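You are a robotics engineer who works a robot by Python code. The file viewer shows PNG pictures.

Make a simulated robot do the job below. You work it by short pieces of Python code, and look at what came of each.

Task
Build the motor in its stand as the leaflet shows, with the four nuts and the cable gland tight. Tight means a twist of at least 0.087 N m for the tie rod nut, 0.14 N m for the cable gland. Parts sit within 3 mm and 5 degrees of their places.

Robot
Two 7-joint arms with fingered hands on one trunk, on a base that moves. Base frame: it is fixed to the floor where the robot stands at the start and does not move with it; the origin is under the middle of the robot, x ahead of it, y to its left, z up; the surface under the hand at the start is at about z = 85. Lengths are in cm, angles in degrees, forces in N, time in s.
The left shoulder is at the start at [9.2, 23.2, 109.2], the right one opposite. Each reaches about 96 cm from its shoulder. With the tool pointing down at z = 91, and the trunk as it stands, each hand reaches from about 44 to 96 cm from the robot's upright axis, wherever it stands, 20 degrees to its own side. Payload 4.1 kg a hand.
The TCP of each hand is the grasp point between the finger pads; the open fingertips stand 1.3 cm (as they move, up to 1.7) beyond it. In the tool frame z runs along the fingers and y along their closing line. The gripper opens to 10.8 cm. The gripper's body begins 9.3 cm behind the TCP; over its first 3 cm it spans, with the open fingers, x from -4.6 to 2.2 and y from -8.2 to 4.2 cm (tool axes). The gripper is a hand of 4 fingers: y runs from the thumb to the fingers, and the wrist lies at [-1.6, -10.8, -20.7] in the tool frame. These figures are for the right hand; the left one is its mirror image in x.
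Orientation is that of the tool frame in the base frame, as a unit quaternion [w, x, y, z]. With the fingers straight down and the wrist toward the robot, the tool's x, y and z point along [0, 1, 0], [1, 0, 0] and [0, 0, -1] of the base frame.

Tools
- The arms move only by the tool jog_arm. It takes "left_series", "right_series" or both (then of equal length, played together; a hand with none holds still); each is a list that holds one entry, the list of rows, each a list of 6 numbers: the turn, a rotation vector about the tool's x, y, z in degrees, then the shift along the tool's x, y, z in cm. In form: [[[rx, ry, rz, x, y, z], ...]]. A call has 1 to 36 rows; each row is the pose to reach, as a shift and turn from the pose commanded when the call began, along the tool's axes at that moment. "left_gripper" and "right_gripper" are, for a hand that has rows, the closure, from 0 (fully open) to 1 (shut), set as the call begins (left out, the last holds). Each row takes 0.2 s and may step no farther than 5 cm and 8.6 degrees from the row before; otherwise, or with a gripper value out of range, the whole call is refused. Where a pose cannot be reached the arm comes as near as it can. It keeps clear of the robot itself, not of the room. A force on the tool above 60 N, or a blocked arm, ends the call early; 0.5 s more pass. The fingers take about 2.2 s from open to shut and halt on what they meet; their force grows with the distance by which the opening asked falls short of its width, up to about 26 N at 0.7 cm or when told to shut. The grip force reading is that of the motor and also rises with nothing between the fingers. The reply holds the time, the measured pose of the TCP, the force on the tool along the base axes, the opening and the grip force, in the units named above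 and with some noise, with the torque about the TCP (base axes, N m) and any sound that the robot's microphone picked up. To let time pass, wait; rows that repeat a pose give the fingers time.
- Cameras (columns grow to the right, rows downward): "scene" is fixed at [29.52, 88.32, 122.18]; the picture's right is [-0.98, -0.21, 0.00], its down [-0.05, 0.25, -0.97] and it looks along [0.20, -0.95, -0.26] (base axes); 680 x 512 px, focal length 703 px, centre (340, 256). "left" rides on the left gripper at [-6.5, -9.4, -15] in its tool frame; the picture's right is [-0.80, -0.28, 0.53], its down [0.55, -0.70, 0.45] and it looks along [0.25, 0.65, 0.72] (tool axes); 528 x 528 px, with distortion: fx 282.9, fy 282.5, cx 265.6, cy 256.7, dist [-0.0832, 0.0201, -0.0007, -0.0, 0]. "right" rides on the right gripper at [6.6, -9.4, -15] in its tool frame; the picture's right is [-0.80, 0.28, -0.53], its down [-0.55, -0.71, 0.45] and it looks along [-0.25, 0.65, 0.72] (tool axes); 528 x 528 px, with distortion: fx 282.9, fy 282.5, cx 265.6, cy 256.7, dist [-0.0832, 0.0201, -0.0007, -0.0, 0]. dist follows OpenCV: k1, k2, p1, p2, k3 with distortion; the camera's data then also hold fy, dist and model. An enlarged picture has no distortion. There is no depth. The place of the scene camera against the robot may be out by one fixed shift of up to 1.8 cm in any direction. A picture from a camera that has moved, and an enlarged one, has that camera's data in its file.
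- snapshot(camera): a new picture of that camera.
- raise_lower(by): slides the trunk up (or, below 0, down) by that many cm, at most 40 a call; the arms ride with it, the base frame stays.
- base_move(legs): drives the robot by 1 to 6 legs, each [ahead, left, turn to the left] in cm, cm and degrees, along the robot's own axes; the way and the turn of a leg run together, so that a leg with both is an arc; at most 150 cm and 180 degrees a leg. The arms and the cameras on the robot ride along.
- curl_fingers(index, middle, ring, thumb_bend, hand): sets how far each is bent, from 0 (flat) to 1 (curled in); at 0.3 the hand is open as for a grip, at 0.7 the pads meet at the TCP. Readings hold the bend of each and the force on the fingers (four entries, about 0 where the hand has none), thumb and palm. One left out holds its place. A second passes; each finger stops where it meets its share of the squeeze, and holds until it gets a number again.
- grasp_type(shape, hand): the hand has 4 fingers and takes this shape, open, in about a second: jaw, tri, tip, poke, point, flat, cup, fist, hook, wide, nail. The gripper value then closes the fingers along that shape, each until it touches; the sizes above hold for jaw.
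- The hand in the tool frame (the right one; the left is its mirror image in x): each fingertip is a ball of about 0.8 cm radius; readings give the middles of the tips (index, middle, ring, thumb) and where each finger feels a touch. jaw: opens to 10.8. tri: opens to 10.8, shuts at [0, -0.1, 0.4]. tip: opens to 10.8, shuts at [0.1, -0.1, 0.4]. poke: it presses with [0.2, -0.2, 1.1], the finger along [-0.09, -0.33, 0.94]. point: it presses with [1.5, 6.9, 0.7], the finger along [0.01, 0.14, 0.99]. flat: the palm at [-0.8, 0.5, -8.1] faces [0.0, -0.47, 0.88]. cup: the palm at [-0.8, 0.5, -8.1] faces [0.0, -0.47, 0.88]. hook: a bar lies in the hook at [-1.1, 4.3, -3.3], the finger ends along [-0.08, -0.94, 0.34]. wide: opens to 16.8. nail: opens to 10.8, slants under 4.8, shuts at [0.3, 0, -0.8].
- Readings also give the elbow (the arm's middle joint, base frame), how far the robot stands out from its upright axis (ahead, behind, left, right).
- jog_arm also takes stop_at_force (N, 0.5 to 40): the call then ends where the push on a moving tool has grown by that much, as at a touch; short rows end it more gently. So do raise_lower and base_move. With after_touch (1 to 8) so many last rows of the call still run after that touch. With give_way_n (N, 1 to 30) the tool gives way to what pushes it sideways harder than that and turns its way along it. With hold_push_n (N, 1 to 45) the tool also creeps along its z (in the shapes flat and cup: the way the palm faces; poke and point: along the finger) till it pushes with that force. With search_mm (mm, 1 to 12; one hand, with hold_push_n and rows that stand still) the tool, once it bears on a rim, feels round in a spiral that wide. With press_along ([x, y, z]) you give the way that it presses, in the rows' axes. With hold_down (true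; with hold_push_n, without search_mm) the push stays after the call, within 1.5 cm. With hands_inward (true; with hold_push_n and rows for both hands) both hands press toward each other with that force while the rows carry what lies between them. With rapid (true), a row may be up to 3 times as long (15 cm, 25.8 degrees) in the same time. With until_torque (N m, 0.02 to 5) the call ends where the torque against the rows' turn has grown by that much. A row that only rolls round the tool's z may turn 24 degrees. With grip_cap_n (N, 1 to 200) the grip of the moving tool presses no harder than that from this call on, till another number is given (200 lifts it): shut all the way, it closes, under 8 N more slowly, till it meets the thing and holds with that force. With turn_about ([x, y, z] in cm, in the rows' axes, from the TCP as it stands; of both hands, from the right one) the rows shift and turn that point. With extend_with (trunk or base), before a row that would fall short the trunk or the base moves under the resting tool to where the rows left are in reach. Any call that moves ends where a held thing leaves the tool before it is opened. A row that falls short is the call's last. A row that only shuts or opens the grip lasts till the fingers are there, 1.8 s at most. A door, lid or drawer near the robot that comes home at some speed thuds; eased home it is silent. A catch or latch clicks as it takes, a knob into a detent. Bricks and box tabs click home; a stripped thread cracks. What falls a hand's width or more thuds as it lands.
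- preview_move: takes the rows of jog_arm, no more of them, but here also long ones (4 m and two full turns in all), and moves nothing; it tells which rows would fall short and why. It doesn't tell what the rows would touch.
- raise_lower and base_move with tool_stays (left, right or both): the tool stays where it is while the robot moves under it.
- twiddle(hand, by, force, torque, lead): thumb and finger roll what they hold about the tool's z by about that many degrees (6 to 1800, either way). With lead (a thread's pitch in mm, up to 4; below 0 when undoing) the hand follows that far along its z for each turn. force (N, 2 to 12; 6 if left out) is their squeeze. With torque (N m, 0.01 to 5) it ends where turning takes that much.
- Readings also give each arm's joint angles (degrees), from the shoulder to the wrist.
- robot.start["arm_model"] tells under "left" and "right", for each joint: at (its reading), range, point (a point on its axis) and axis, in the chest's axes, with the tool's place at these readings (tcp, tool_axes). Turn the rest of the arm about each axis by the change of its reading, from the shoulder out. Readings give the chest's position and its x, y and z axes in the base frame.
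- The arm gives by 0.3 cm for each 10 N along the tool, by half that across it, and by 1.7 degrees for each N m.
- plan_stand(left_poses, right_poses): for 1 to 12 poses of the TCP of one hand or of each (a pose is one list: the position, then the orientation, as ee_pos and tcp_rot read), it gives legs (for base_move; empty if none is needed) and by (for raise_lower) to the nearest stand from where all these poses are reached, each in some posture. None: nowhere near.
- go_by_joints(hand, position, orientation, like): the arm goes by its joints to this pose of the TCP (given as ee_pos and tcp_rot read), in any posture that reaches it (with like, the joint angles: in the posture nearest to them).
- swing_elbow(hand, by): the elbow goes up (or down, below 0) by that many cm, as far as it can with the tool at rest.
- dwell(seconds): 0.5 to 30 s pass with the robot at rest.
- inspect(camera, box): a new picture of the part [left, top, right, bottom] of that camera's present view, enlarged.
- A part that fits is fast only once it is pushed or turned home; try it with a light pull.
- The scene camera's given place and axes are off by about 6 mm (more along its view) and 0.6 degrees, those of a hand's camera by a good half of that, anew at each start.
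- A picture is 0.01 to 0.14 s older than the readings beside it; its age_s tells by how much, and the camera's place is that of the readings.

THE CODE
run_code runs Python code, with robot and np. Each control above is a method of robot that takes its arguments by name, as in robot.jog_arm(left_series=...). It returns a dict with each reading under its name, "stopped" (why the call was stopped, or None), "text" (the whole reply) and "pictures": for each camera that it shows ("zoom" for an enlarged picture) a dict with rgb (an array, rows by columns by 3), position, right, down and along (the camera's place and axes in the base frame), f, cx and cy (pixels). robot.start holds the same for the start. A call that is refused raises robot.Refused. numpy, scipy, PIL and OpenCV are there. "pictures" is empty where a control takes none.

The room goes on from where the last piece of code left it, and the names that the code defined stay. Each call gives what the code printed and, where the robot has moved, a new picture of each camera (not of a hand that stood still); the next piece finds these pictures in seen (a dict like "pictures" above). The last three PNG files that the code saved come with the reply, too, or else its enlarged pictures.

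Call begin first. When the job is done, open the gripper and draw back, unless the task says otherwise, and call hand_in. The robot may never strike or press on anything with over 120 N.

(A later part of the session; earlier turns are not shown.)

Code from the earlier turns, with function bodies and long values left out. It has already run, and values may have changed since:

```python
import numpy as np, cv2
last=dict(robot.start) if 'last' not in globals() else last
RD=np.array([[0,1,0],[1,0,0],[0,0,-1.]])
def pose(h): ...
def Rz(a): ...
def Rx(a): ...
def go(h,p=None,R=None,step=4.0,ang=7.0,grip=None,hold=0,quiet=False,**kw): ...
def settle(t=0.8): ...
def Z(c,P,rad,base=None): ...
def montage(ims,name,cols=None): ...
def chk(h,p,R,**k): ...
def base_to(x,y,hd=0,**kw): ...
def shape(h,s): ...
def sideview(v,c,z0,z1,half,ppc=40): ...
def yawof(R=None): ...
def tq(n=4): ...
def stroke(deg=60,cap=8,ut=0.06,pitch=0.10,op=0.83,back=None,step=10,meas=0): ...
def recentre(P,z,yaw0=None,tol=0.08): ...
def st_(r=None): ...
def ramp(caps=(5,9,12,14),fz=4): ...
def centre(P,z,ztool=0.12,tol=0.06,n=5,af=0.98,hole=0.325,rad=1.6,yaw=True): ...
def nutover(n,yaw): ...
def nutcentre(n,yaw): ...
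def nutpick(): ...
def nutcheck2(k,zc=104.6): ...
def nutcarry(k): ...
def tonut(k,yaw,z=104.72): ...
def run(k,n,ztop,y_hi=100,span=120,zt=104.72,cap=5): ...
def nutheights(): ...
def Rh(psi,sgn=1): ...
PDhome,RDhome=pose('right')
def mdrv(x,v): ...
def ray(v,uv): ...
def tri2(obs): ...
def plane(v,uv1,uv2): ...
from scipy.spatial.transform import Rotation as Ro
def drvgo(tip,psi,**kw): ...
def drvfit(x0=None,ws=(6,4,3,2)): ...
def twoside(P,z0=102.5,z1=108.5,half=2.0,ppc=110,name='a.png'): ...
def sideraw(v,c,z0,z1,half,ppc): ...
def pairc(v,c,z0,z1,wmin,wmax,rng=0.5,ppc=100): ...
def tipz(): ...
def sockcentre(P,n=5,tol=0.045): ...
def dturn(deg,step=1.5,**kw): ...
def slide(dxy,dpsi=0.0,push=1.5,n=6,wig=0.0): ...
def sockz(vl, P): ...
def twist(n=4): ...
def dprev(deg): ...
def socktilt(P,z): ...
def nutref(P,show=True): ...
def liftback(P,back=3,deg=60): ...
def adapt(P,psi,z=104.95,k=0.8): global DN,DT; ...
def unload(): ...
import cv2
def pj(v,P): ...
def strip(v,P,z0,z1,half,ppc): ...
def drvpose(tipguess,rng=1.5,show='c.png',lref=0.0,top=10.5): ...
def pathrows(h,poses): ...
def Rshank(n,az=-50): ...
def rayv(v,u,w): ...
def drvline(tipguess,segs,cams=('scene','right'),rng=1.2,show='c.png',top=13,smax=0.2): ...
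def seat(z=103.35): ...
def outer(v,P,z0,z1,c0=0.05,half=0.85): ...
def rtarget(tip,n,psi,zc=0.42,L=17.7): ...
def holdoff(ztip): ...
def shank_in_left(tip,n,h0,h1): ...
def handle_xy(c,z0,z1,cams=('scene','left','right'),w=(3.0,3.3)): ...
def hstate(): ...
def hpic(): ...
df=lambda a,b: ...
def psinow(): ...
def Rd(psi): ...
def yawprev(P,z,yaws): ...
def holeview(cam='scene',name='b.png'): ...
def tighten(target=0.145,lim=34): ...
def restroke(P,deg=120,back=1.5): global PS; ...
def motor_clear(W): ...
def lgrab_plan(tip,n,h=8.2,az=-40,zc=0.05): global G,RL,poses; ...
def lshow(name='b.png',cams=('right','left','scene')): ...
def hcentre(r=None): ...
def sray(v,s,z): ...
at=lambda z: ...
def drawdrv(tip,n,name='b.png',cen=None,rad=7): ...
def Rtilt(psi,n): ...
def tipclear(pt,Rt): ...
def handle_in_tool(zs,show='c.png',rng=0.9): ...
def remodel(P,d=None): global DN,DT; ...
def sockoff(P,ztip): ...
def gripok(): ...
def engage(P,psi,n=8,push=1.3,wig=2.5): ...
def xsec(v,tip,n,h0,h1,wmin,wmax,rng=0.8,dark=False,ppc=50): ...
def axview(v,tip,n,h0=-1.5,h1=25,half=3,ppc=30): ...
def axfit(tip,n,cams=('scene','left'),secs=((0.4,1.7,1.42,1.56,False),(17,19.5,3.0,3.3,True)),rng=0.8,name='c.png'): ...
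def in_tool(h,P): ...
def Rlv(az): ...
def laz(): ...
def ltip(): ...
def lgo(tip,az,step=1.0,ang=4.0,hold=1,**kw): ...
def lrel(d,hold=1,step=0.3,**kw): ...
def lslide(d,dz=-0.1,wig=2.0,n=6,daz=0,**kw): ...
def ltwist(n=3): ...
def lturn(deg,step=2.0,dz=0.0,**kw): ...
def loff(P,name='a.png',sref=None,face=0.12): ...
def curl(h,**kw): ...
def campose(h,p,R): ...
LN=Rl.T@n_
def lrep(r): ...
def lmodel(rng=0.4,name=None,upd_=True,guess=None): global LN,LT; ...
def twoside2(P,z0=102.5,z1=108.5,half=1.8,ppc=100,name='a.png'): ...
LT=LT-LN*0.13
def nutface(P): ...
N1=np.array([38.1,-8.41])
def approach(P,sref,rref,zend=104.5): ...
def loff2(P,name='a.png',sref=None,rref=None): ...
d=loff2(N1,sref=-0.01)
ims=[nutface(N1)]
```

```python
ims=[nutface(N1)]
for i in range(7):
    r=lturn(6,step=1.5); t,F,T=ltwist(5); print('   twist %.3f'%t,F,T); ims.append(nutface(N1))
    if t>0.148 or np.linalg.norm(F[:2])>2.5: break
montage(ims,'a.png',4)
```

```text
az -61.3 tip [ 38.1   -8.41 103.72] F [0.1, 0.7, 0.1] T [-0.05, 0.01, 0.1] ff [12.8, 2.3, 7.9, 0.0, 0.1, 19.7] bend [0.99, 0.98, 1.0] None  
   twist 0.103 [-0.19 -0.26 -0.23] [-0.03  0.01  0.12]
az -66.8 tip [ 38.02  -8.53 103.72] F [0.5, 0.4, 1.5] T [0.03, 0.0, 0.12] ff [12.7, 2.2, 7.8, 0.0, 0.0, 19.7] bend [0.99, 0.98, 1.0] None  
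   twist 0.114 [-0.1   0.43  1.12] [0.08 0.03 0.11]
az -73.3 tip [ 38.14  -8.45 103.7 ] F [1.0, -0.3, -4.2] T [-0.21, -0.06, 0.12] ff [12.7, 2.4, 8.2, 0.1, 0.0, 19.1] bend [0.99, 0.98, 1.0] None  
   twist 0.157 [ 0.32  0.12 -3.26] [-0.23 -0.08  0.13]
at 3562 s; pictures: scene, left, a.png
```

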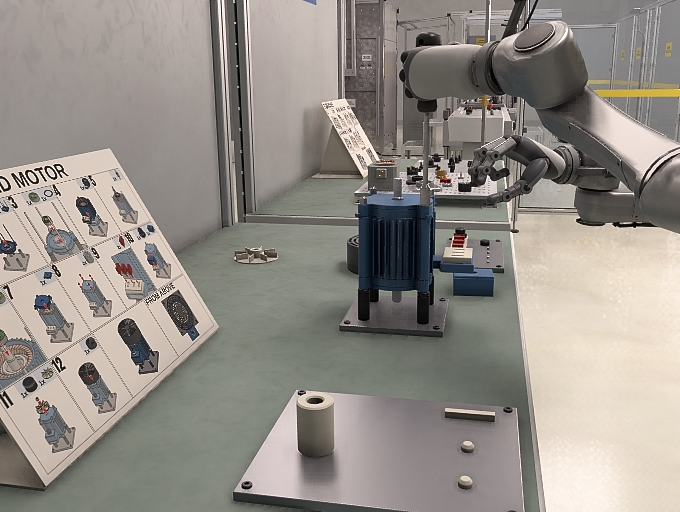

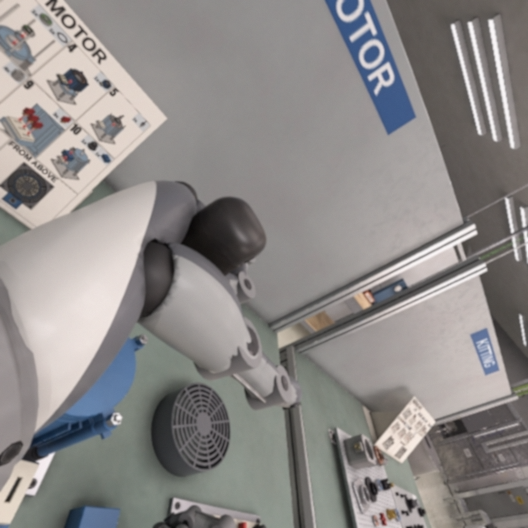

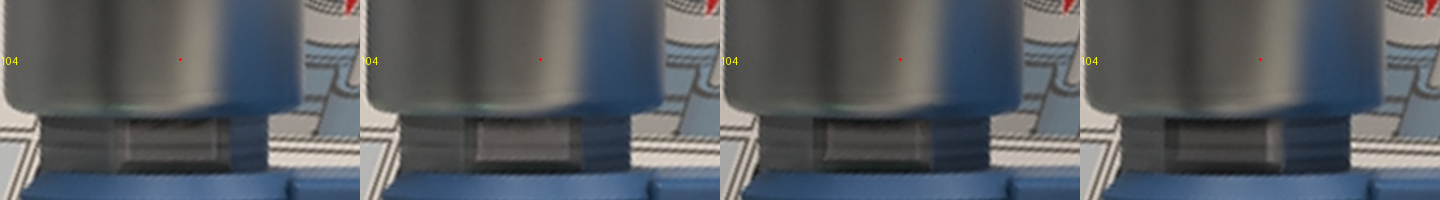

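```python
r=lturn(5,step=1.25); t,F,T=ltwist(7); print('   twist %.3f'%t,F,T)
r=lturn(-5.5,step=1.4); print(ltwist(2)); az1=laz()
r=lrel([0,0,1.4],step=0.2,hold=0,stop_at_force=7)
N0=np.array([46.82,-8.36])
if ltip()[2]>104.7:
    ims=[sideview(Z('scene',[P[0],P[1],104],1.3),P,103.0,104.8,0.9,220) for P in (N1,N0)]+[sideview(Z('right',[P[0],P[1],104],1.3),P,103.0,104.8,0.9,220) for P in (N1,N0)]
    montage(ims,'a.png',4); lmodel(name='c.png')
    p,R=pose('left'); v=Z('scene',ltip()+[0,0,21.5],3.0); montage([axview(v,ltip(),R@LN,19.5,23.5,2,100)],'b.png',1)
```

```text
az -78.2 tip [ 38.12  -8.35 103.64] F [0.3, -0.2, 2.0] T [0.12, -0.02, 0.1] ff [12.2, 2.3, 8.0, 0.1, 0.1, 19.2] bend [0.99, 0.98, 1.0] None  
   twist 0.155 [0.42 0.32 1.4 ] [ 0.1  -0.04  0.12]
az -73.1 tip [ 38.02  -8.39 103.62] F [0.4, 0.2, -1.5] T [-0.11, -0.02, -0.01] ff [13.2, 2.3, 7.7, 0.1, 0.1, 19.6] bend [0.99, 0.98, 1.0] None  
(0.006795752584627092, array([-0.07,  0.11, -1.29]), array([-0.07, -0.04,  0.01]))
az -73.0 tip [ 38.08  -8.48 105.01] F [-0.8, 0.2, -0.6] T [-0.1, -0.03, 0.02] ff [13.3, 2.2, 7.8, 0.1, 0.1, 19.7] bend [0.99, 0.98, 1.0] None  
scene h 0.4 off -0.09 w 1.44 | right h 0.4 off -0.15 w 1.48 | 
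scene h 13.0 off -0.05 w 2.66 | right h 13.0 off -0.14 w 2.64 | 
tip [ 38.15  -8.24 105.01] n [-0.   -0.01  1.  ]
LT [18.64  2.32 -6.86] LN [-99.4  -10.5   -3.07] at grip [ 0.    0.35 -7.43]
at 3571 s; pictures: scene, left, a.png, c.png, b.png
```

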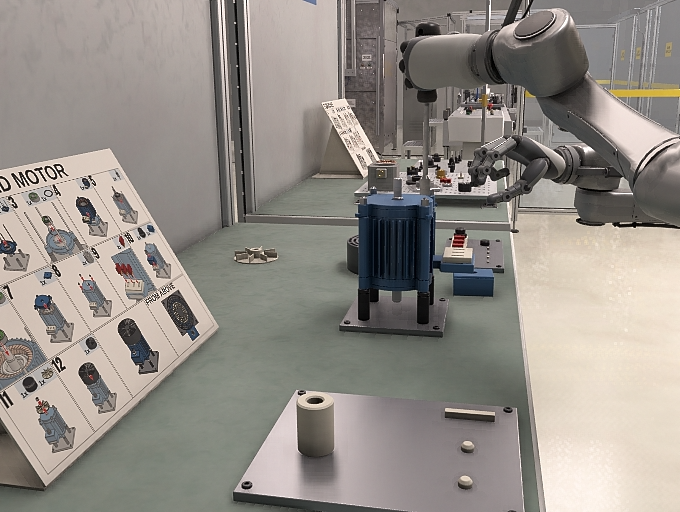

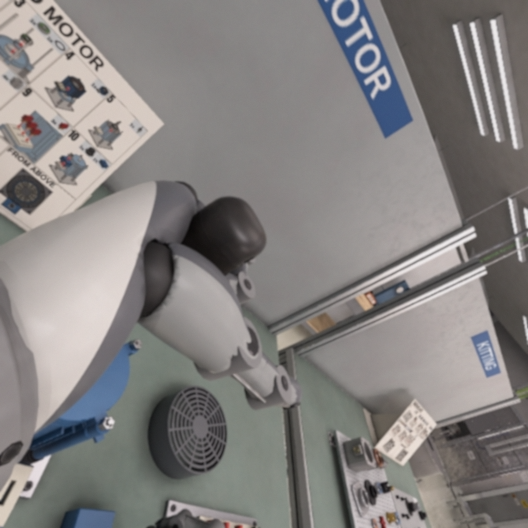

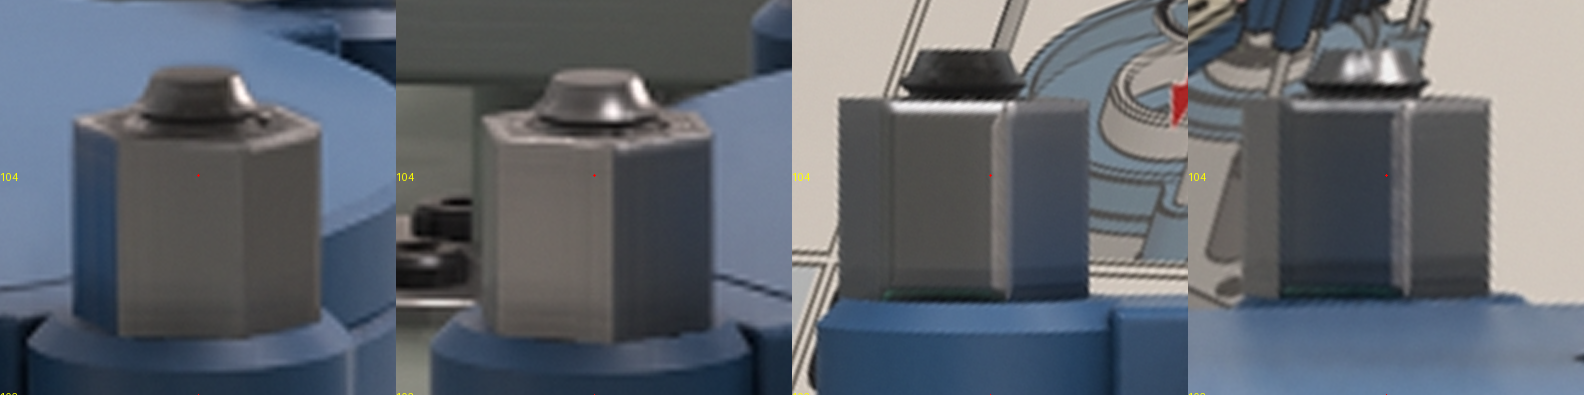

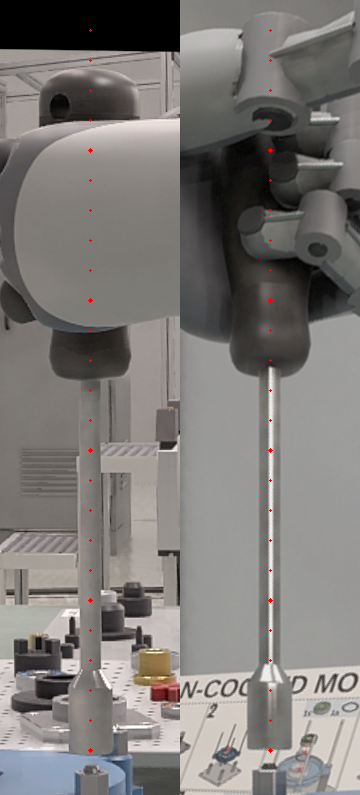

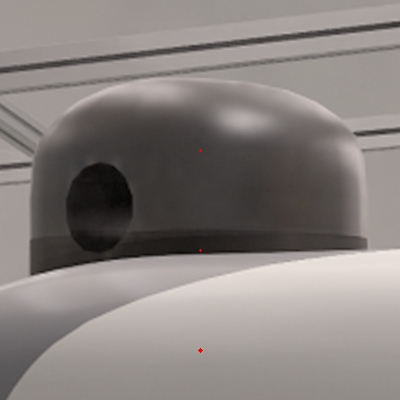

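```python
for az in (-80,-115):
    R=Rlv(az); chk('left',np.r_[N0,103.5]-R@LT,R)
r=lgo([N1[0],N1[1],106.3],-74,step=0.7,ang=3,hold=0)
r=lgo([N0[0],N0[1],106.3],-80,step=1.0,ang=3,hold=0)
r=lgo([N0[0],N0[1],105.5],-80,step=0.4,ang=3,hold=1)
def loff2(P,name='a.png',sref=None,rref=None):
    z=ltip()[2]; vs,vr=twoside2(P,102.5,108,name=name)
    s,w,e1=pairc(vs,P,z+0.15,z+1.9,1.44,1.49,rng=0.5)
    s2,w2,e2=pairc(vr,P,z+0.5,z+2.1,1.45,1.52,rng=0.6)
    a,wa=(sref,0) if sref is not None else pairc(vs,P,103.5,104.05,1.06,1.17,rng=0.3)[:2]
    b,wb=pairc(vr,P,103.6,104.2,1.08,1.16,rng=0.25)[:2]
    d=np.linalg.solve([e1[:2],e2[:2]],[s-a,s2-b]); print('scene %.2f-%.2f right %.2f(%.2f)-%.2f (%.2f)'%(s,a,s2,w2,b,wb),'d',d,'tipz %.2f'%z); return d
d=approach(N0,0.0,None)
```

```text
chk [ 47.76 -15.74 122.06] q [ 38.  12. -31.  93.  26. -31. 100.] e0.00 m35 minz 116.1 elbow [  7.  20. 110.]
chk [ 43.35 -14.94 122.06] q [  81.   38. -105.   77.   52.   37.  130.] e0.00 m42 minz 116.1 elbow [ 18.  28. 136.]
az -73.9 tip [ 38.01  -8.53 106.29] F [0.6, -0.1, -0.4] T [-0.08, -0.01, 0.01] ff [13.2, 2.3, 7.7, 0.0, 0.0, 19.7] bend [0.99, 0.98, 1.0] None  
az -80.2 tip [ 47.    -8.33 106.2 ] F [-0.2, 0.3, -1.5] T [-0.1, -0.02, -0.02] ff [13.3, 2.2, 7.6, 0.1, 0.1, 19.6] bend [0.99, 0.98, 1.0] None  
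az -80.1 tip [ 46.76  -8.22 105.59] F [-0.3, -0.8, -1.3] T [-0.09, -0.01, 0.03] ff [13.4, 2.2, 7.6, 0.0, 0.0, 19.7] bend [0.99, 0.98, 1.0] None  
scene 0.16-0.00 right -0.09(1.50)--0.10 (1.08) d [-0.14 -0.09] tipz 105.59
az -80.1 tip [ 46.83  -8.2  105.19] F [-0.2, -0.9, -1.5] T [-0.12, -0.02, 0.01] ff [13.1, 2.2, 7.6, 0.0, 0.1, 19.7] bend [0.99, 0.98, 1.0] None  
scene 0.08-0.00 right -0.12(1.45)--0.10 (1.08) d [-0.08 -0.02] tipz 105.19
az -80.1 tip [ 46.82  -8.36 104.83] F [-0.1, -0.1, -1.4] T [-0.07, -0.04, -0.02] ff [13.3, 2.2, 7.6, 0.0, 0.1, 19.8] bend [0.99, 0.98, 1.0] None  
scene 0.14-0.00 right -0.08(1.50)--0.10 (1.08) d [-0.12 -0.09] tipz 104.83
az -80.1 tip [ 46.91  -8.11 104.63] F [-0.3, -1.0, 0.1] T [-0.1, -0.07, 0.0] ff [13.2, 2.2, 7.5, 0.0, 0.1, 19.7] bend [0.99, 0.98, 1.0] None  
scene -0.01-0.00 right -0.21(1.45)--0.11 (1.10) d [-0.02  0.11] tipz 104.63
az -80.1 tip [ 47.03  -8.09 104.52] F [0.8, 0.3, -0.7] T [-0.08, -0.04, 0.02] ff [13.2, 2.3, 7.6, 0.0, 0.1, 19.7] bend [0.99, 0.98, 1.0] None  
scene -0.08-0.00 right -0.13(1.47)--0.10 (1.10) d [0.07 0.08] tipz 104.52
at 3578 s; pictures: scene, left, a.png
```

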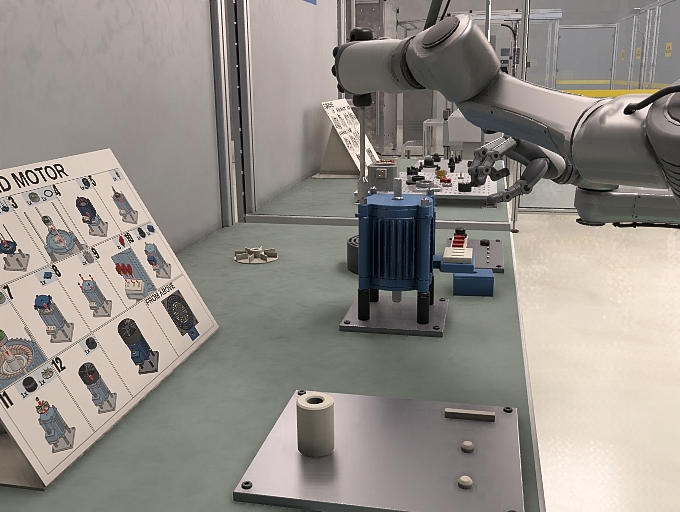

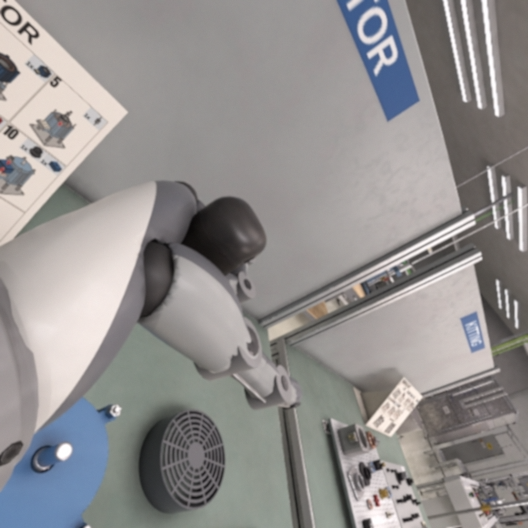

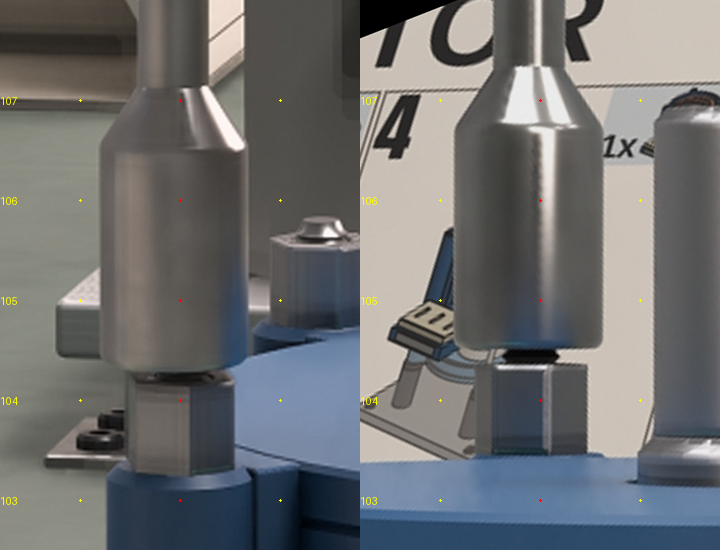

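```python
lrel([-0.05,-0.04,-0.03],hold=1); d=loff2(N0,sref=0.0)
lrel(np.r_[-d*0.5,-0.8],step=0.1,hold=0,stop_at_force=4.0); d=loff2(N0,sref=0.0)
```

```text
az -80.1 tip [ 47.03  -8.08 104.52] F [-0.6, -0.1, -1.3] T [-0.09, -0.02, -0.01] ff [13.3, 2.2, 7.6, 0.0, 0.1, 19.6] bend [0.99, 0.98, 1.0] None  
scene -0.08-0.00 right -0.15(1.48)--0.10 (1.09) d [0.07 0.09] tipz 104.52
az -80.0 tip [ 46.96  -8.26 103.78] F [1.1, 1.1, -1.2] T [-0.07, -0.08, -0.02] ff [13.5, 2.2, 7.6, 0.1, 0.0, 19.7] bend [0.99, 0.98, 1.0] None  
scene 0.00-0.00 right -0.10(1.47)--0.23 (1.15) d [ 0.02 -0.14] tipz 103.78
at 3580 s; pictures: scene, left, a.png
```

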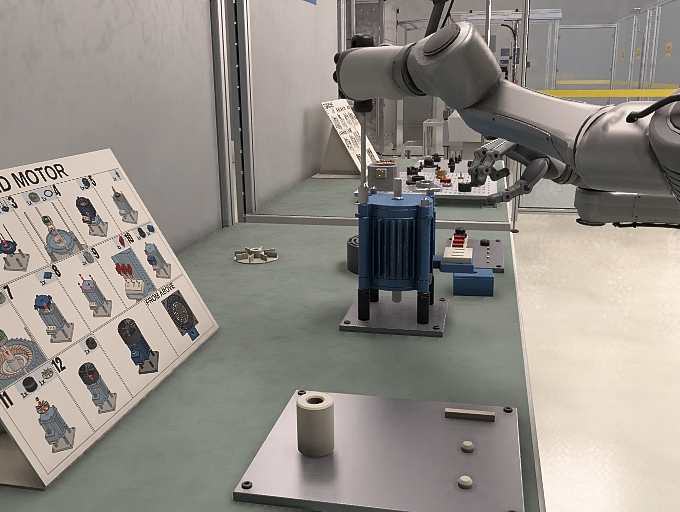

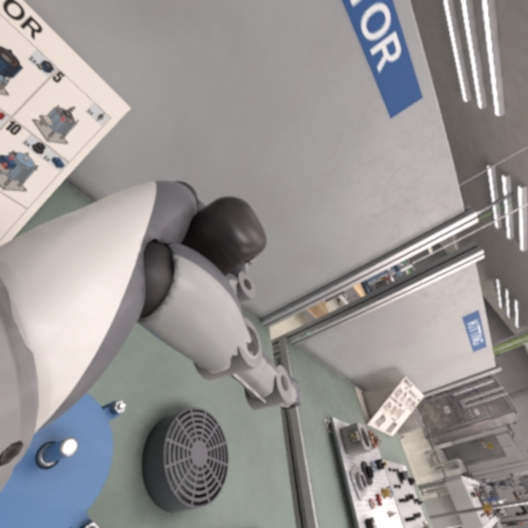

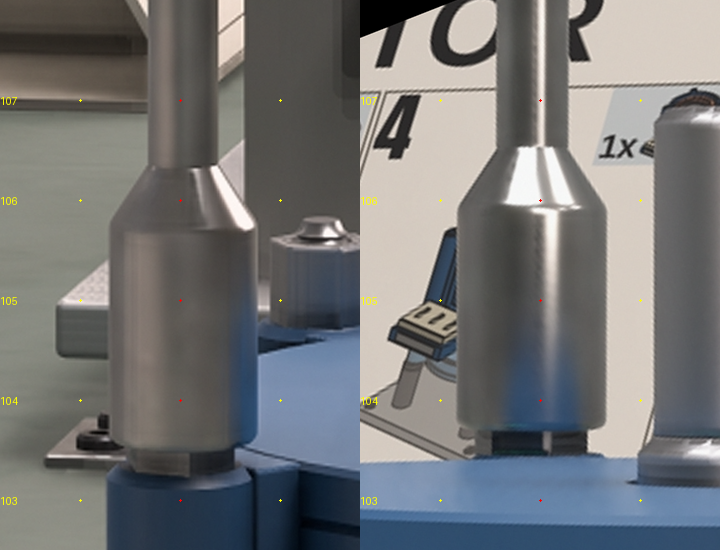

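```python
print(ltwist(3))
ims=[nutface(N0)]
for i in range(8):
    r=lturn(2.5 if i<3 else 4,step=1.25); t,F,T=ltwist(5); print('   twist %.3f'%t,F,T); ims.append(nutface(N0))
    if t>0.15 or np.linalg.norm(F[:2])>2.5: break
montage(ims,'a.png',4)
```

```text
(-0.00944150608756812, array([-0.04,  0.02, -0.96]), array([-0.08, -0.04, -0.01]))
az -82.4 tip [ 46.86  -8.26 103.64] F [0.5, 0.0, -1.7] T [-0.07, -0.08, 0.01] ff [13.7, 2.1, 7.4, 0.1, 0.0, 19.7] bend [0.99, 0.98, 1.0] None  
   twist 0.020 [ 0.33 -0.01 -1.12] [-0.06 -0.03 -0.  ]
az -84.9 tip [ 46.94  -8.34 103.73] F [0.8, 1.2, -3.2] T [-0.17, -0.11, 0.04] ff [14.1, 2.0, 7.5, 0.1, 0.0, 19.6] bend [0.99, 0.98, 1.0] None  
   twist 0.064 [ 0.54  0.89 -3.6 ] [-0.16 -0.06  0.02]
az -87.0 tip [ 46.92  -8.42 103.63] F [1.1, 0.7, -2.5] T [-0.1, -0.04, 0.07] ff [13.3, 2.0, 7.7, 0.0, 0.1, 19.2] bend [0.99, 0.98, 1.0] None  
   twist 0.118 [ 0.77  0.53 -1.78] [-0.05 -0.07  0.06]
az -91.4 tip [ 46.96  -8.28 103.7 ] F [-0.1, -1.4, -2.0] T [-0.16, -0.02, 0.15] ff [12.7, 2.2, 8.1, 0.1, 0.1, 18.8] bend [0.99, 0.98, 1.0] None  
   twist 0.148 [ 0.17 -0.21 -2.85] [-0.19 -0.02  0.13]
az -95.4 tip [ 46.89  -8.23 103.66] F [1.8, 0.0, -0.2] T [-0.01, -0.09, 0.11] ff [12.2, 2.1, 8.5, 0.0, 0.0, 18.5] bend [0.99, 0.98, 1.0] None  
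   twist 0.178 [ 1.    0.02 -1.12] [-0.08 -0.08  0.1 ]
at 3600 s; pictures: scene, left, a.png
```

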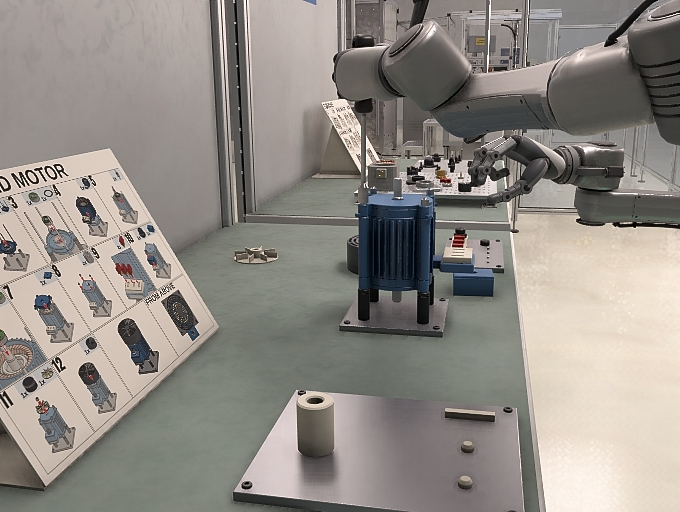

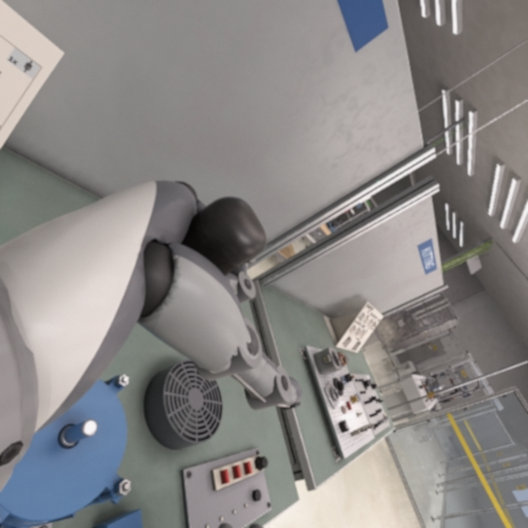

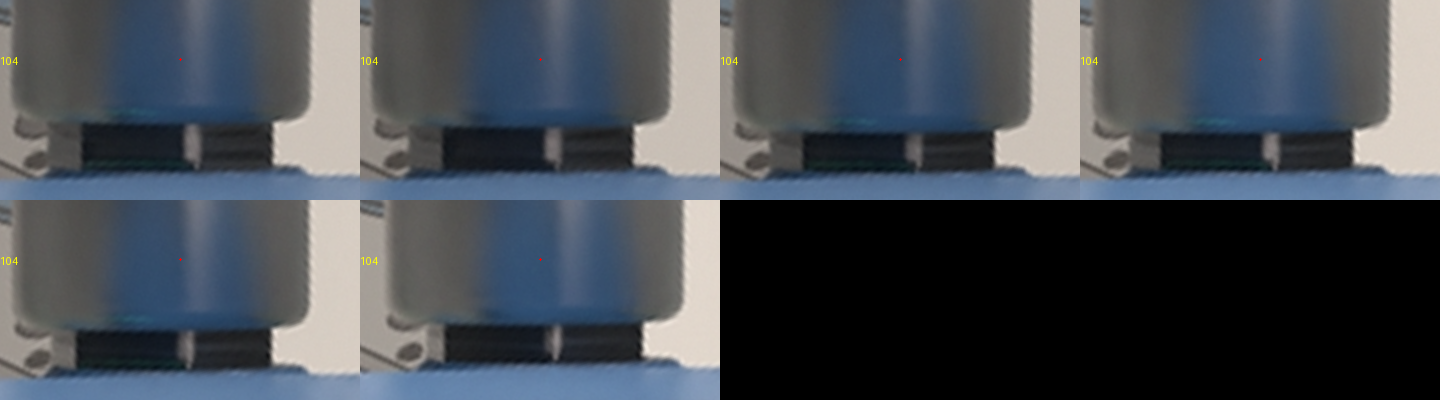

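```python
r=lturn(-6,step=1.5); print(ltwist(3))
import os,glob
print(os.getcwd(),sorted(glob.glob('*.png'))[:60])
ims=[]
for c,v in robot.start['pictures'].items():
    if 'rgb' in v: ims.append(v['rgb']); print(c,v['position'])
montage(ims,'a.png',3)
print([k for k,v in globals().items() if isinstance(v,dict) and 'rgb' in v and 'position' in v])
```

```text
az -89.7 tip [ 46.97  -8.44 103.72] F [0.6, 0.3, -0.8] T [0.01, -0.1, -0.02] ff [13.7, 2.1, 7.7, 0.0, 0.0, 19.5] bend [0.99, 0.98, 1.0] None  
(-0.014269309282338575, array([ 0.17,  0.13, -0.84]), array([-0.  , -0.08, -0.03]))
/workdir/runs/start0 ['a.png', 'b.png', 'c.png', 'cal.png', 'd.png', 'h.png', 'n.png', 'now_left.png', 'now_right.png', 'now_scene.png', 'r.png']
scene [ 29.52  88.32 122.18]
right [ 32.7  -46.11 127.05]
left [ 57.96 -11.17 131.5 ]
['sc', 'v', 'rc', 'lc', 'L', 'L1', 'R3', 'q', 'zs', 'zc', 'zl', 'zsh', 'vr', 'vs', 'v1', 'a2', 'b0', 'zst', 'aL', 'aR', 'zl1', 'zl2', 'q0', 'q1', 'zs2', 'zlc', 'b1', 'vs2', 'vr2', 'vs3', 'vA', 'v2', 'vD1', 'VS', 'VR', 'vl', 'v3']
at 3602 s; pictures: scene, left, a.png
```

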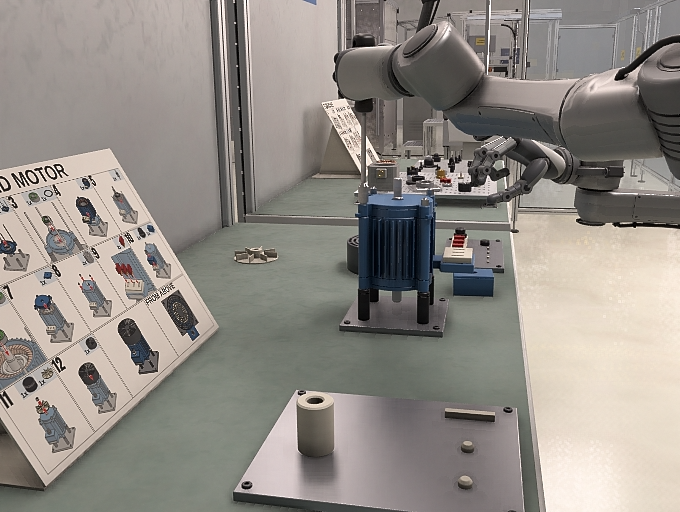

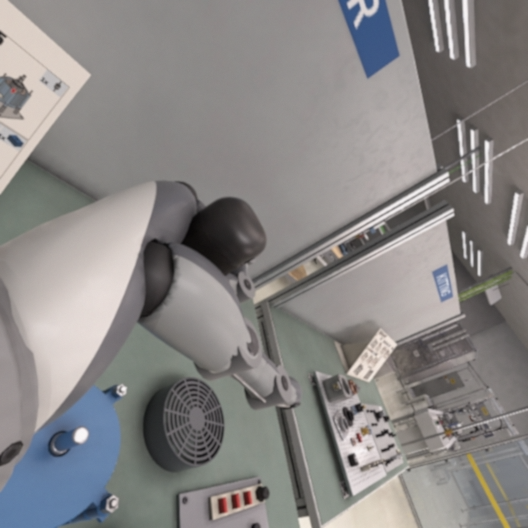

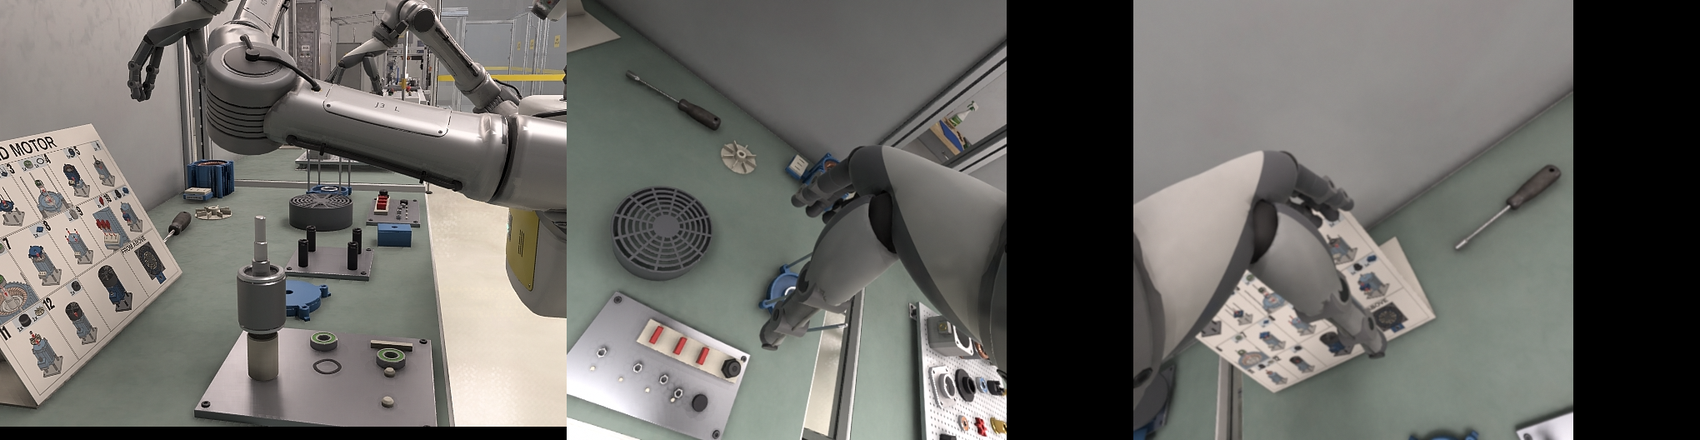

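```python
im=robot.start['pictures']['left']['rgb']; a=cv2.resize(im[185:265,450:530],None,fx=8,fy=8,interpolation=cv2.INTER_CUBIC)
a=np.clip(255*(a/255.)**0.6,0,255).astype(np.uint8)
ims=[a]
for k in ['vD1','vA','VR','VS','v3']:
    v=globals()[k]; u=pj(v,[79.3,-33.5,87]); print(k,v['position'],u,v['rgb'].shape)
    if 0<u[0]<v['rgb'].shape[1] and 0<u[1]<v['rgb'].shape[0]: ims.append(np.clip(255*(v['rgb']/255.)**0.6,0,255).astype(np.uint8))
montage(ims,'a.png',len(ims))
print(PDhome,RDhome)
def quat(R):
    q=Ro.from_matrix(R).as_quat(); return [float(q[3]),float(q[0]),float(q[1]),float(q[2])]
print(robot.plan_stand(left_poses=[[78.6,-29.2,86.8]+quat(RDhome),[74,-30,110]+quat(RDhome),[68,-29,120]+quat(Rz(6.9)@Rx(-45)@RD)])['text'][:300])
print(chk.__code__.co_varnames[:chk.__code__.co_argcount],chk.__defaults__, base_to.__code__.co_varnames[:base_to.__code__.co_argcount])
print({k:last[k] for k in last if 'base' in k or 'chest' in k or 'stands' in k})
```

```text
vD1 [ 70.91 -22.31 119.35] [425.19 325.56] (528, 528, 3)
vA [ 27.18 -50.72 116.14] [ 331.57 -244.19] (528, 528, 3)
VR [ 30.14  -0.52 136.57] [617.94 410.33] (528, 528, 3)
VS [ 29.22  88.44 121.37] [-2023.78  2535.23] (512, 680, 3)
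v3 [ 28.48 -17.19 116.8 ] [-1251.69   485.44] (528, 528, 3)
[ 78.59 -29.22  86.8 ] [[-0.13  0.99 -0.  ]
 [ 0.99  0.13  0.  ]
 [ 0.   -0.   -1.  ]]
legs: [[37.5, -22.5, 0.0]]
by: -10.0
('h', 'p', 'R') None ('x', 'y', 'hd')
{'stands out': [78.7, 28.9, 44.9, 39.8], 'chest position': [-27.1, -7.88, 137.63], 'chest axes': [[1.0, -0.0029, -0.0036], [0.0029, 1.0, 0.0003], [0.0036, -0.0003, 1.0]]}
at 3602 s; pictures: scene, a.png
```

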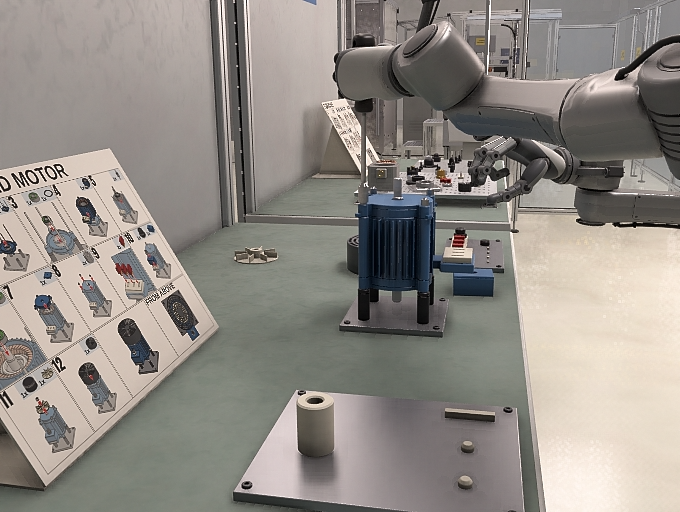

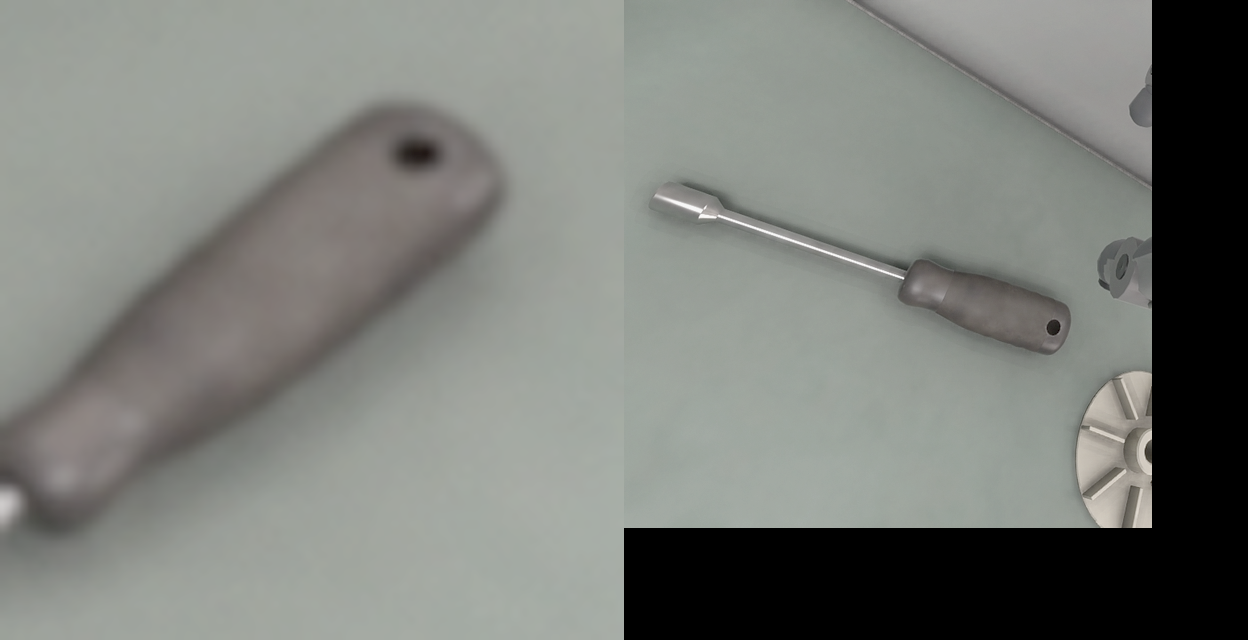

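```python
r=lrel([0,0,-0.45],step=0.08,hold=0,stop_at_force=3.0)
curl('left',index=0.8,middle=0.8,ring=0.8); r=settle(2.0); lrep(r)
pl,Rl=pose('left')
r=lrel(Rl@np.array([0,0.35,-0.8]),step=0.15,hold=3)
t,n=axfit([N0[0],N0[1],103.35],[0,0,1],cams=('scene','right'),rng=0.9,secs=((0.4,1.7,1.44,1.54,False),(13.0,13.7,2.5,2.85,True)),name='c.png')
print(in_tool('left',t+n*19),r['left_fingertips'])
```

```text
az -89.7 tip [ 46.78  -8.37 103.47] F [-0.5, 0.3, -0.4] T [-0.01, -0.08, -0.01] ff [9.0, 0.4, 1.4, 0.1, 0.0, 10.1] bend [0.99, 0.99, 1.0] stopped in row 5 (left hand): the force on the tool changed by as much as was asked; the commanded pose now lies on the row's line, as far along as the tool got  
[0.88, 0.83, 0.84, 0.17] [0.0, 0.0, 0.0, 0.0, 0.1, 0.0] [[-0.37, -1.62, -3.59], [1.13, -1.17, -2.53], [2.86, -1.39, -3.3], [0.54, -5.17, 0.37]] None [0.8, -0.2, -0.9] None
az -89.7 tip [ 46.94  -8.3  103.26] F [0.1, -0.7, -0.6] T [0.01, 0.03, 0.02] ff [0.0, 0.0, 0.0, 0.0, 0.0, 0.0] bend [0.8, 0.8, 0.8] None  
az -89.7 tip [ 47.29  -7.4  103.47] F [0.0, 0.1, -0.8] T [-0.05, 0.0, 0.01] ff [0.1, 0.0, 0.0, 0.0, 0.0, 0.0] bend [0.8, 0.8, 0.8] None  
scene h 0.4 off 0.02 w 1.46 | right h 0.4 off -0.06 w 1.46 | 
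scene h 13.0 off -0.01 w 2.54 | right h 13.0 off -0.21 w 2.58 | 
tip [ 46.79  -8.32 103.35] n [0.   0.01 1.  ]
[-0.1  -0.12 -6.77] [[-0.51, -1.1, -1.5], [1.1, -1.09, -1.73], [2.78, -1.26, -2.21], [0.28, -3.48, 0.31]]
at 3610 s; pictures: scene, left, c.png
```

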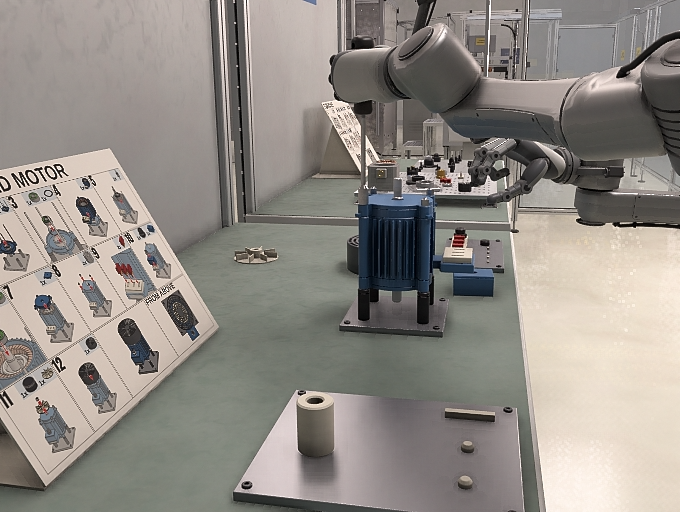

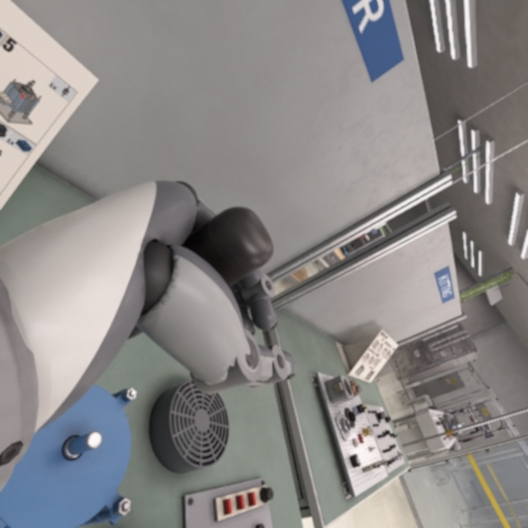

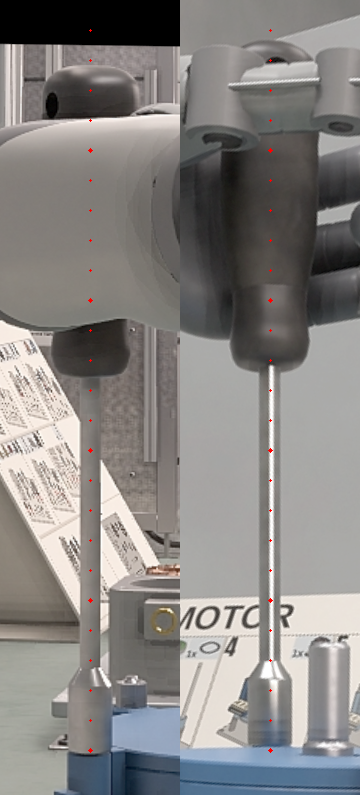

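```python
curl('left',index=0.45,middle=0.45,ring=0.45); r=settle(2.0); lrep(r); print(r['left_fingertips'])
pl,Rl=pose('left')
r=lrel(Rl@np.array([0,0.0,-2.5]),step=0.4,hold=4); print(r['left_mean force'])
t,n=axfit([N0[0],N0[1],103.35],[0,0,1],cams=('scene','right'),rng=0.9,secs=((0.4,1.7,1.44,1.54,False),(13.0,13.7,2.5,2.85,True)),name='c.png')
print(in_tool('left',t+n*19),r['left_fingertips'])
for ps in (30,40,50): chk('right',[46.8,-8.3,121.05],Rh(ps))
```

```text
[0.53, 0.54, 0.54, 0.55] [0.1, 0.1, 0.0, 0.1, 0.0, 0.1] [[-0.8, 3.21, 0.38], [0.97, 2.94, 0.41], [2.77, 2.88, 0.01], [0.28, -3.48, 0.31]] None [-0.3, 0.4, 0.1] None
az -89.7 tip [ 47.3   -7.41 103.47] F [-0.6, 0.6, -0.3] T [0.0, 0.0, 0.04] ff [0.1, 0.0, 0.0, 0.0, 0.0, 0.0] bend [0.45, 0.45, 0.45] None  
[[-0.88, 4.25, 0.53], [1.06, 4.06, 0.38], [2.86, 4.31, 0.1], [0.28, -3.48, 0.31]]
az -89.7 tip [ 47.33  -4.94 103.34] F [0.0, 0.4, -1.2] T [-0.02, 0.01, 0.01] ff [0.1, 0.0, 0.1, 0.0, 0.1, 0.0] bend [0.45, 0.45, 0.45] None  
[-0.43, -0.54, -0.18]
scene h 0.4 off 0.02 w 1.46 | right h 0.4 off -0.07 w 1.48 | 
scene h 13.0 off -0.01 w 2.54 | right h 13.0 off -0.23 w 2.50 | 
tip [ 46.79  -8.31 103.35] n [0.   0.02 1.  ]
[-0.29 -0.2  -4.34] [[-0.88, 4.25, 0.53], [1.06, 4.06, 0.38], [2.86, 4.31, 0.1], [0.28, -3.48, 0.31]]
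chk [ 46.8   -8.3  121.05] q [ 39.  26. -28.  78. -64.  38.  18.] e0.00 m49 minz 112.5 elbow [  7. -44. 113.]
chk [ 46.8   -8.3  121.05] q [ 42.  25. -28.  70. -56.  51.  10.] e0.00 m48 minz 112.5 elbow [  8. -43. 114.]
chk [ 46.8   -8.3  121.05] q [ 47.  26. -31.  60. -47.  63.   3.] e0.00 m49 minz 112.5 elbow [ 11. -42. 117.]
at 3616 s; pictures: scene, left, c.png
```

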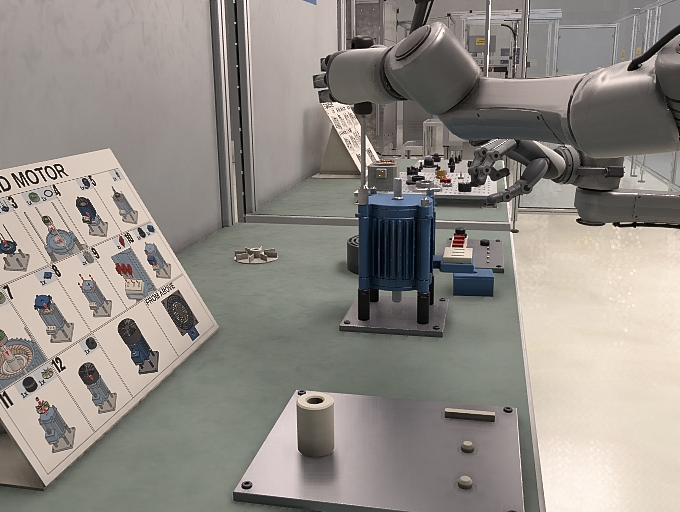

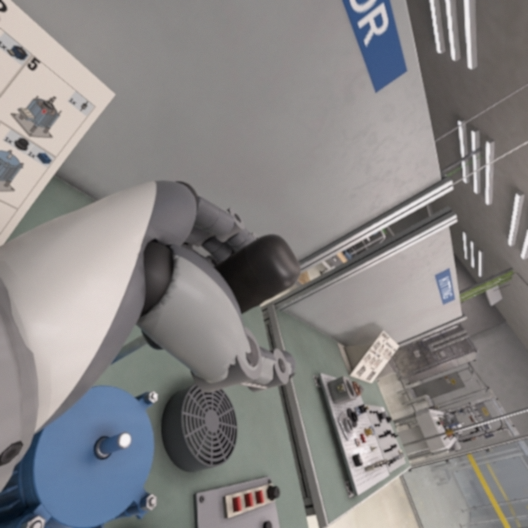

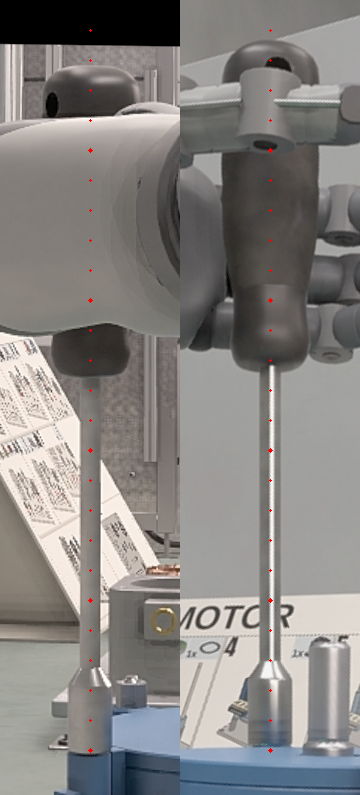

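```python
pl,Rl=pose('left')
r=lrel(Rl@np.array([0,-0.5,-1.5]),step=0.5,hold=0)
r=lrel(Rl@np.array([0,0,-12]),step=1.5,hold=0)
shape('left','jaw')
r=go('left',[40,14,120],Rh(-70),step=2.5,ang=5)
tipS=np.array([46.79,-8.32,103.35]); nS=np.array([0.002,0.012,1.]); nS/=np.linalg.norm(nS)
RG=Rshank(nS,40); GR=tipS+nS*17.7-RG[:,2]*0.1+RG[:,1]*0.15
pr,Rr=pose('right'); W=[(np.array([29,-27,114.]),Rr),(GR-RG[:,2]*14,RG),(GR-RG[:,2]*4,RG)]
print(robot.preview_move(right_series=[pathrows('right',W)])['text'][:200])
print(np.degrees(np.linalg.norm(Ro.from_matrix(Rr.T@RG).as_rotvec())),W)
```

```text
az -89.6 tip [ 46.7   -3.44 103.63] F [0.2, 0.0, -0.8] T [0.03, -0.02, 0.0] ff [0.1, 0.1, 0.0, 0.0, 0.1, 0.0] bend [0.45, 0.45, 0.45] None  
az -89.7 tip [ 46.68   8.59 103.76] F [-0.4, -0.6, -0.2] T [-0.01, 0.01, 0.04] ff [0.1, 0.0, 0.0, 0.0, 0.0, 0.1] bend [0.45, 0.45, 0.45] None  
left p [ 39.93  13.96 120.29] z [ 0.35 -0.94  0.  ] y [ 0.94  0.35 -0.01] F [-1.1, 0.4, -0.9] T [-0.01, 0.0, -0.03] w 10.5 gf 0.1 ff [0.1, 0.0, 0.0, 0.0, 0.0, 0.1] stop: None
every row is in reach
right fingertips at the last pose, as now bent (base frame): [[42.7, -9.1, 120.2], [42.7, -9.1, 122.1], [39.5, -15.2, 123.8], [45.0, -12.1, 121.2]]
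110.01704439806437 [(array([ 29., -27., 114.]), array([[-0.5 ,  0.59,  0.64],
       [ 0.83,  0.13,  0.54],
       [ 0.23,  0.8 , -0.56]])), (array([ 35.93, -17.05, 121.18]), array([[-0.  , -0.64,  0.77],
       [-0.01,  0.77,  0.64],
       [-1.  , -0.01, -0.01]])), (array([ 43.59, -10.63, 121.09]), array([[-0.  , -0.64,  0.77],
       [-0.01,  0.77,  0.64],
       [-1.  , -0.01, -0.01]]))]
at 3622 s; pictures: scene, left
```

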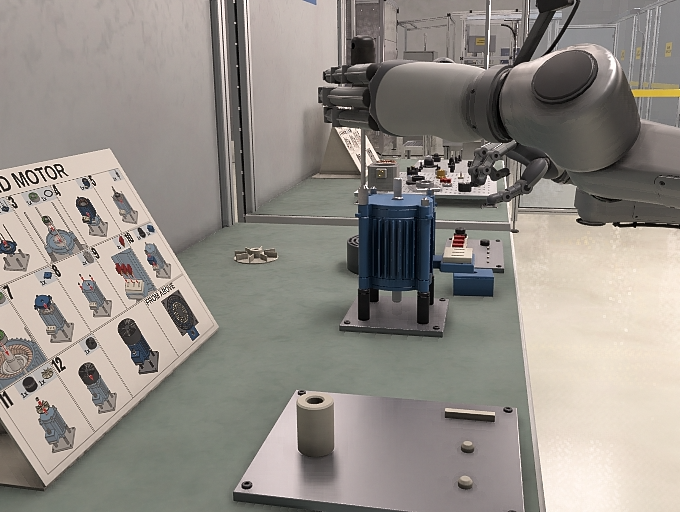

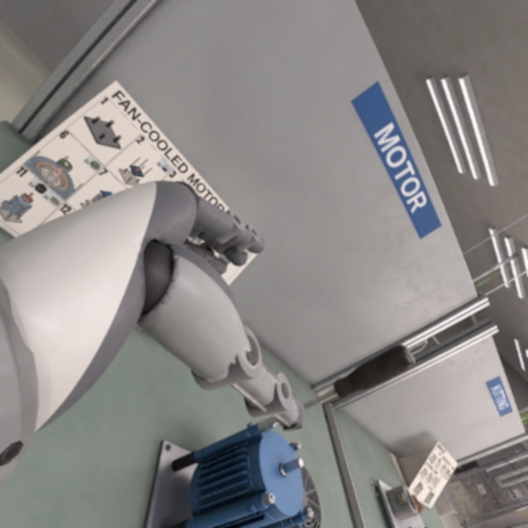

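```python
print(robot.preview_move(left_series=[pathrows('left',[(np.array([30,30,126.]),Rz(-30)@RD)])])['text'][:200])
r=go('left',[27,34,126],Rz(-30)@RD,step=3,ang=7,grip=0.8)
shape('right','jaw')
for p_,R_ in W:
    r=go('right',p_,R_,step=2.5,ang=7,quiet=True,grip=0.35)
    if r['stopped'] or 'out of reach' in r['text']: print(r['text'][:300]); break
r=settle(0.6)
t,n=axfit(tipS,nS,cams=('scene','right'),rng=0.7,secs=((0.4,1.7,1.44,1.54,False),(13.0,13.7,2.5,2.85,True)),name='c.png')
print(in_tool('right',t+n*17.7),in_tool('right',tipS+nS*17.7))
```

```text
every row is in reach
left fingertips at the last pose, as now bent (base frame): [[34.9, 26.1, 125.3], [35.9, 27.7, 125.2], [36.8, 29.2, 125.7], [25.1, 33.6, 125.5]]
left p [ 26.93  34.   125.8 ] z [ 0.01 -0.   -1.  ] y [ 0.87 -0.5   0.01] F [0.1, -0.4, -0.9] T [-0.04, -0.03, 0.0] w 2.33 gf 0.0 ff [0.0, 0.1, 0.0, 0.0, 0.0, 0.1] stop: None
scene h 0.4 off 0.01 w 1.48 | right h 0.4 off -0.27 w 1.44 | 
scene h 13.0 off 0.04 w 2.56 | right h 13.0 off -0.32 w 2.68 | 
tip [ 46.7   -7.86 103.34] n [-0.    0.02  1.  ]
[-0.24  0.46  4.24] [-0.24 -0.05  4.  ]
at 3635 s; pictures: scene, right, left, c.png
```

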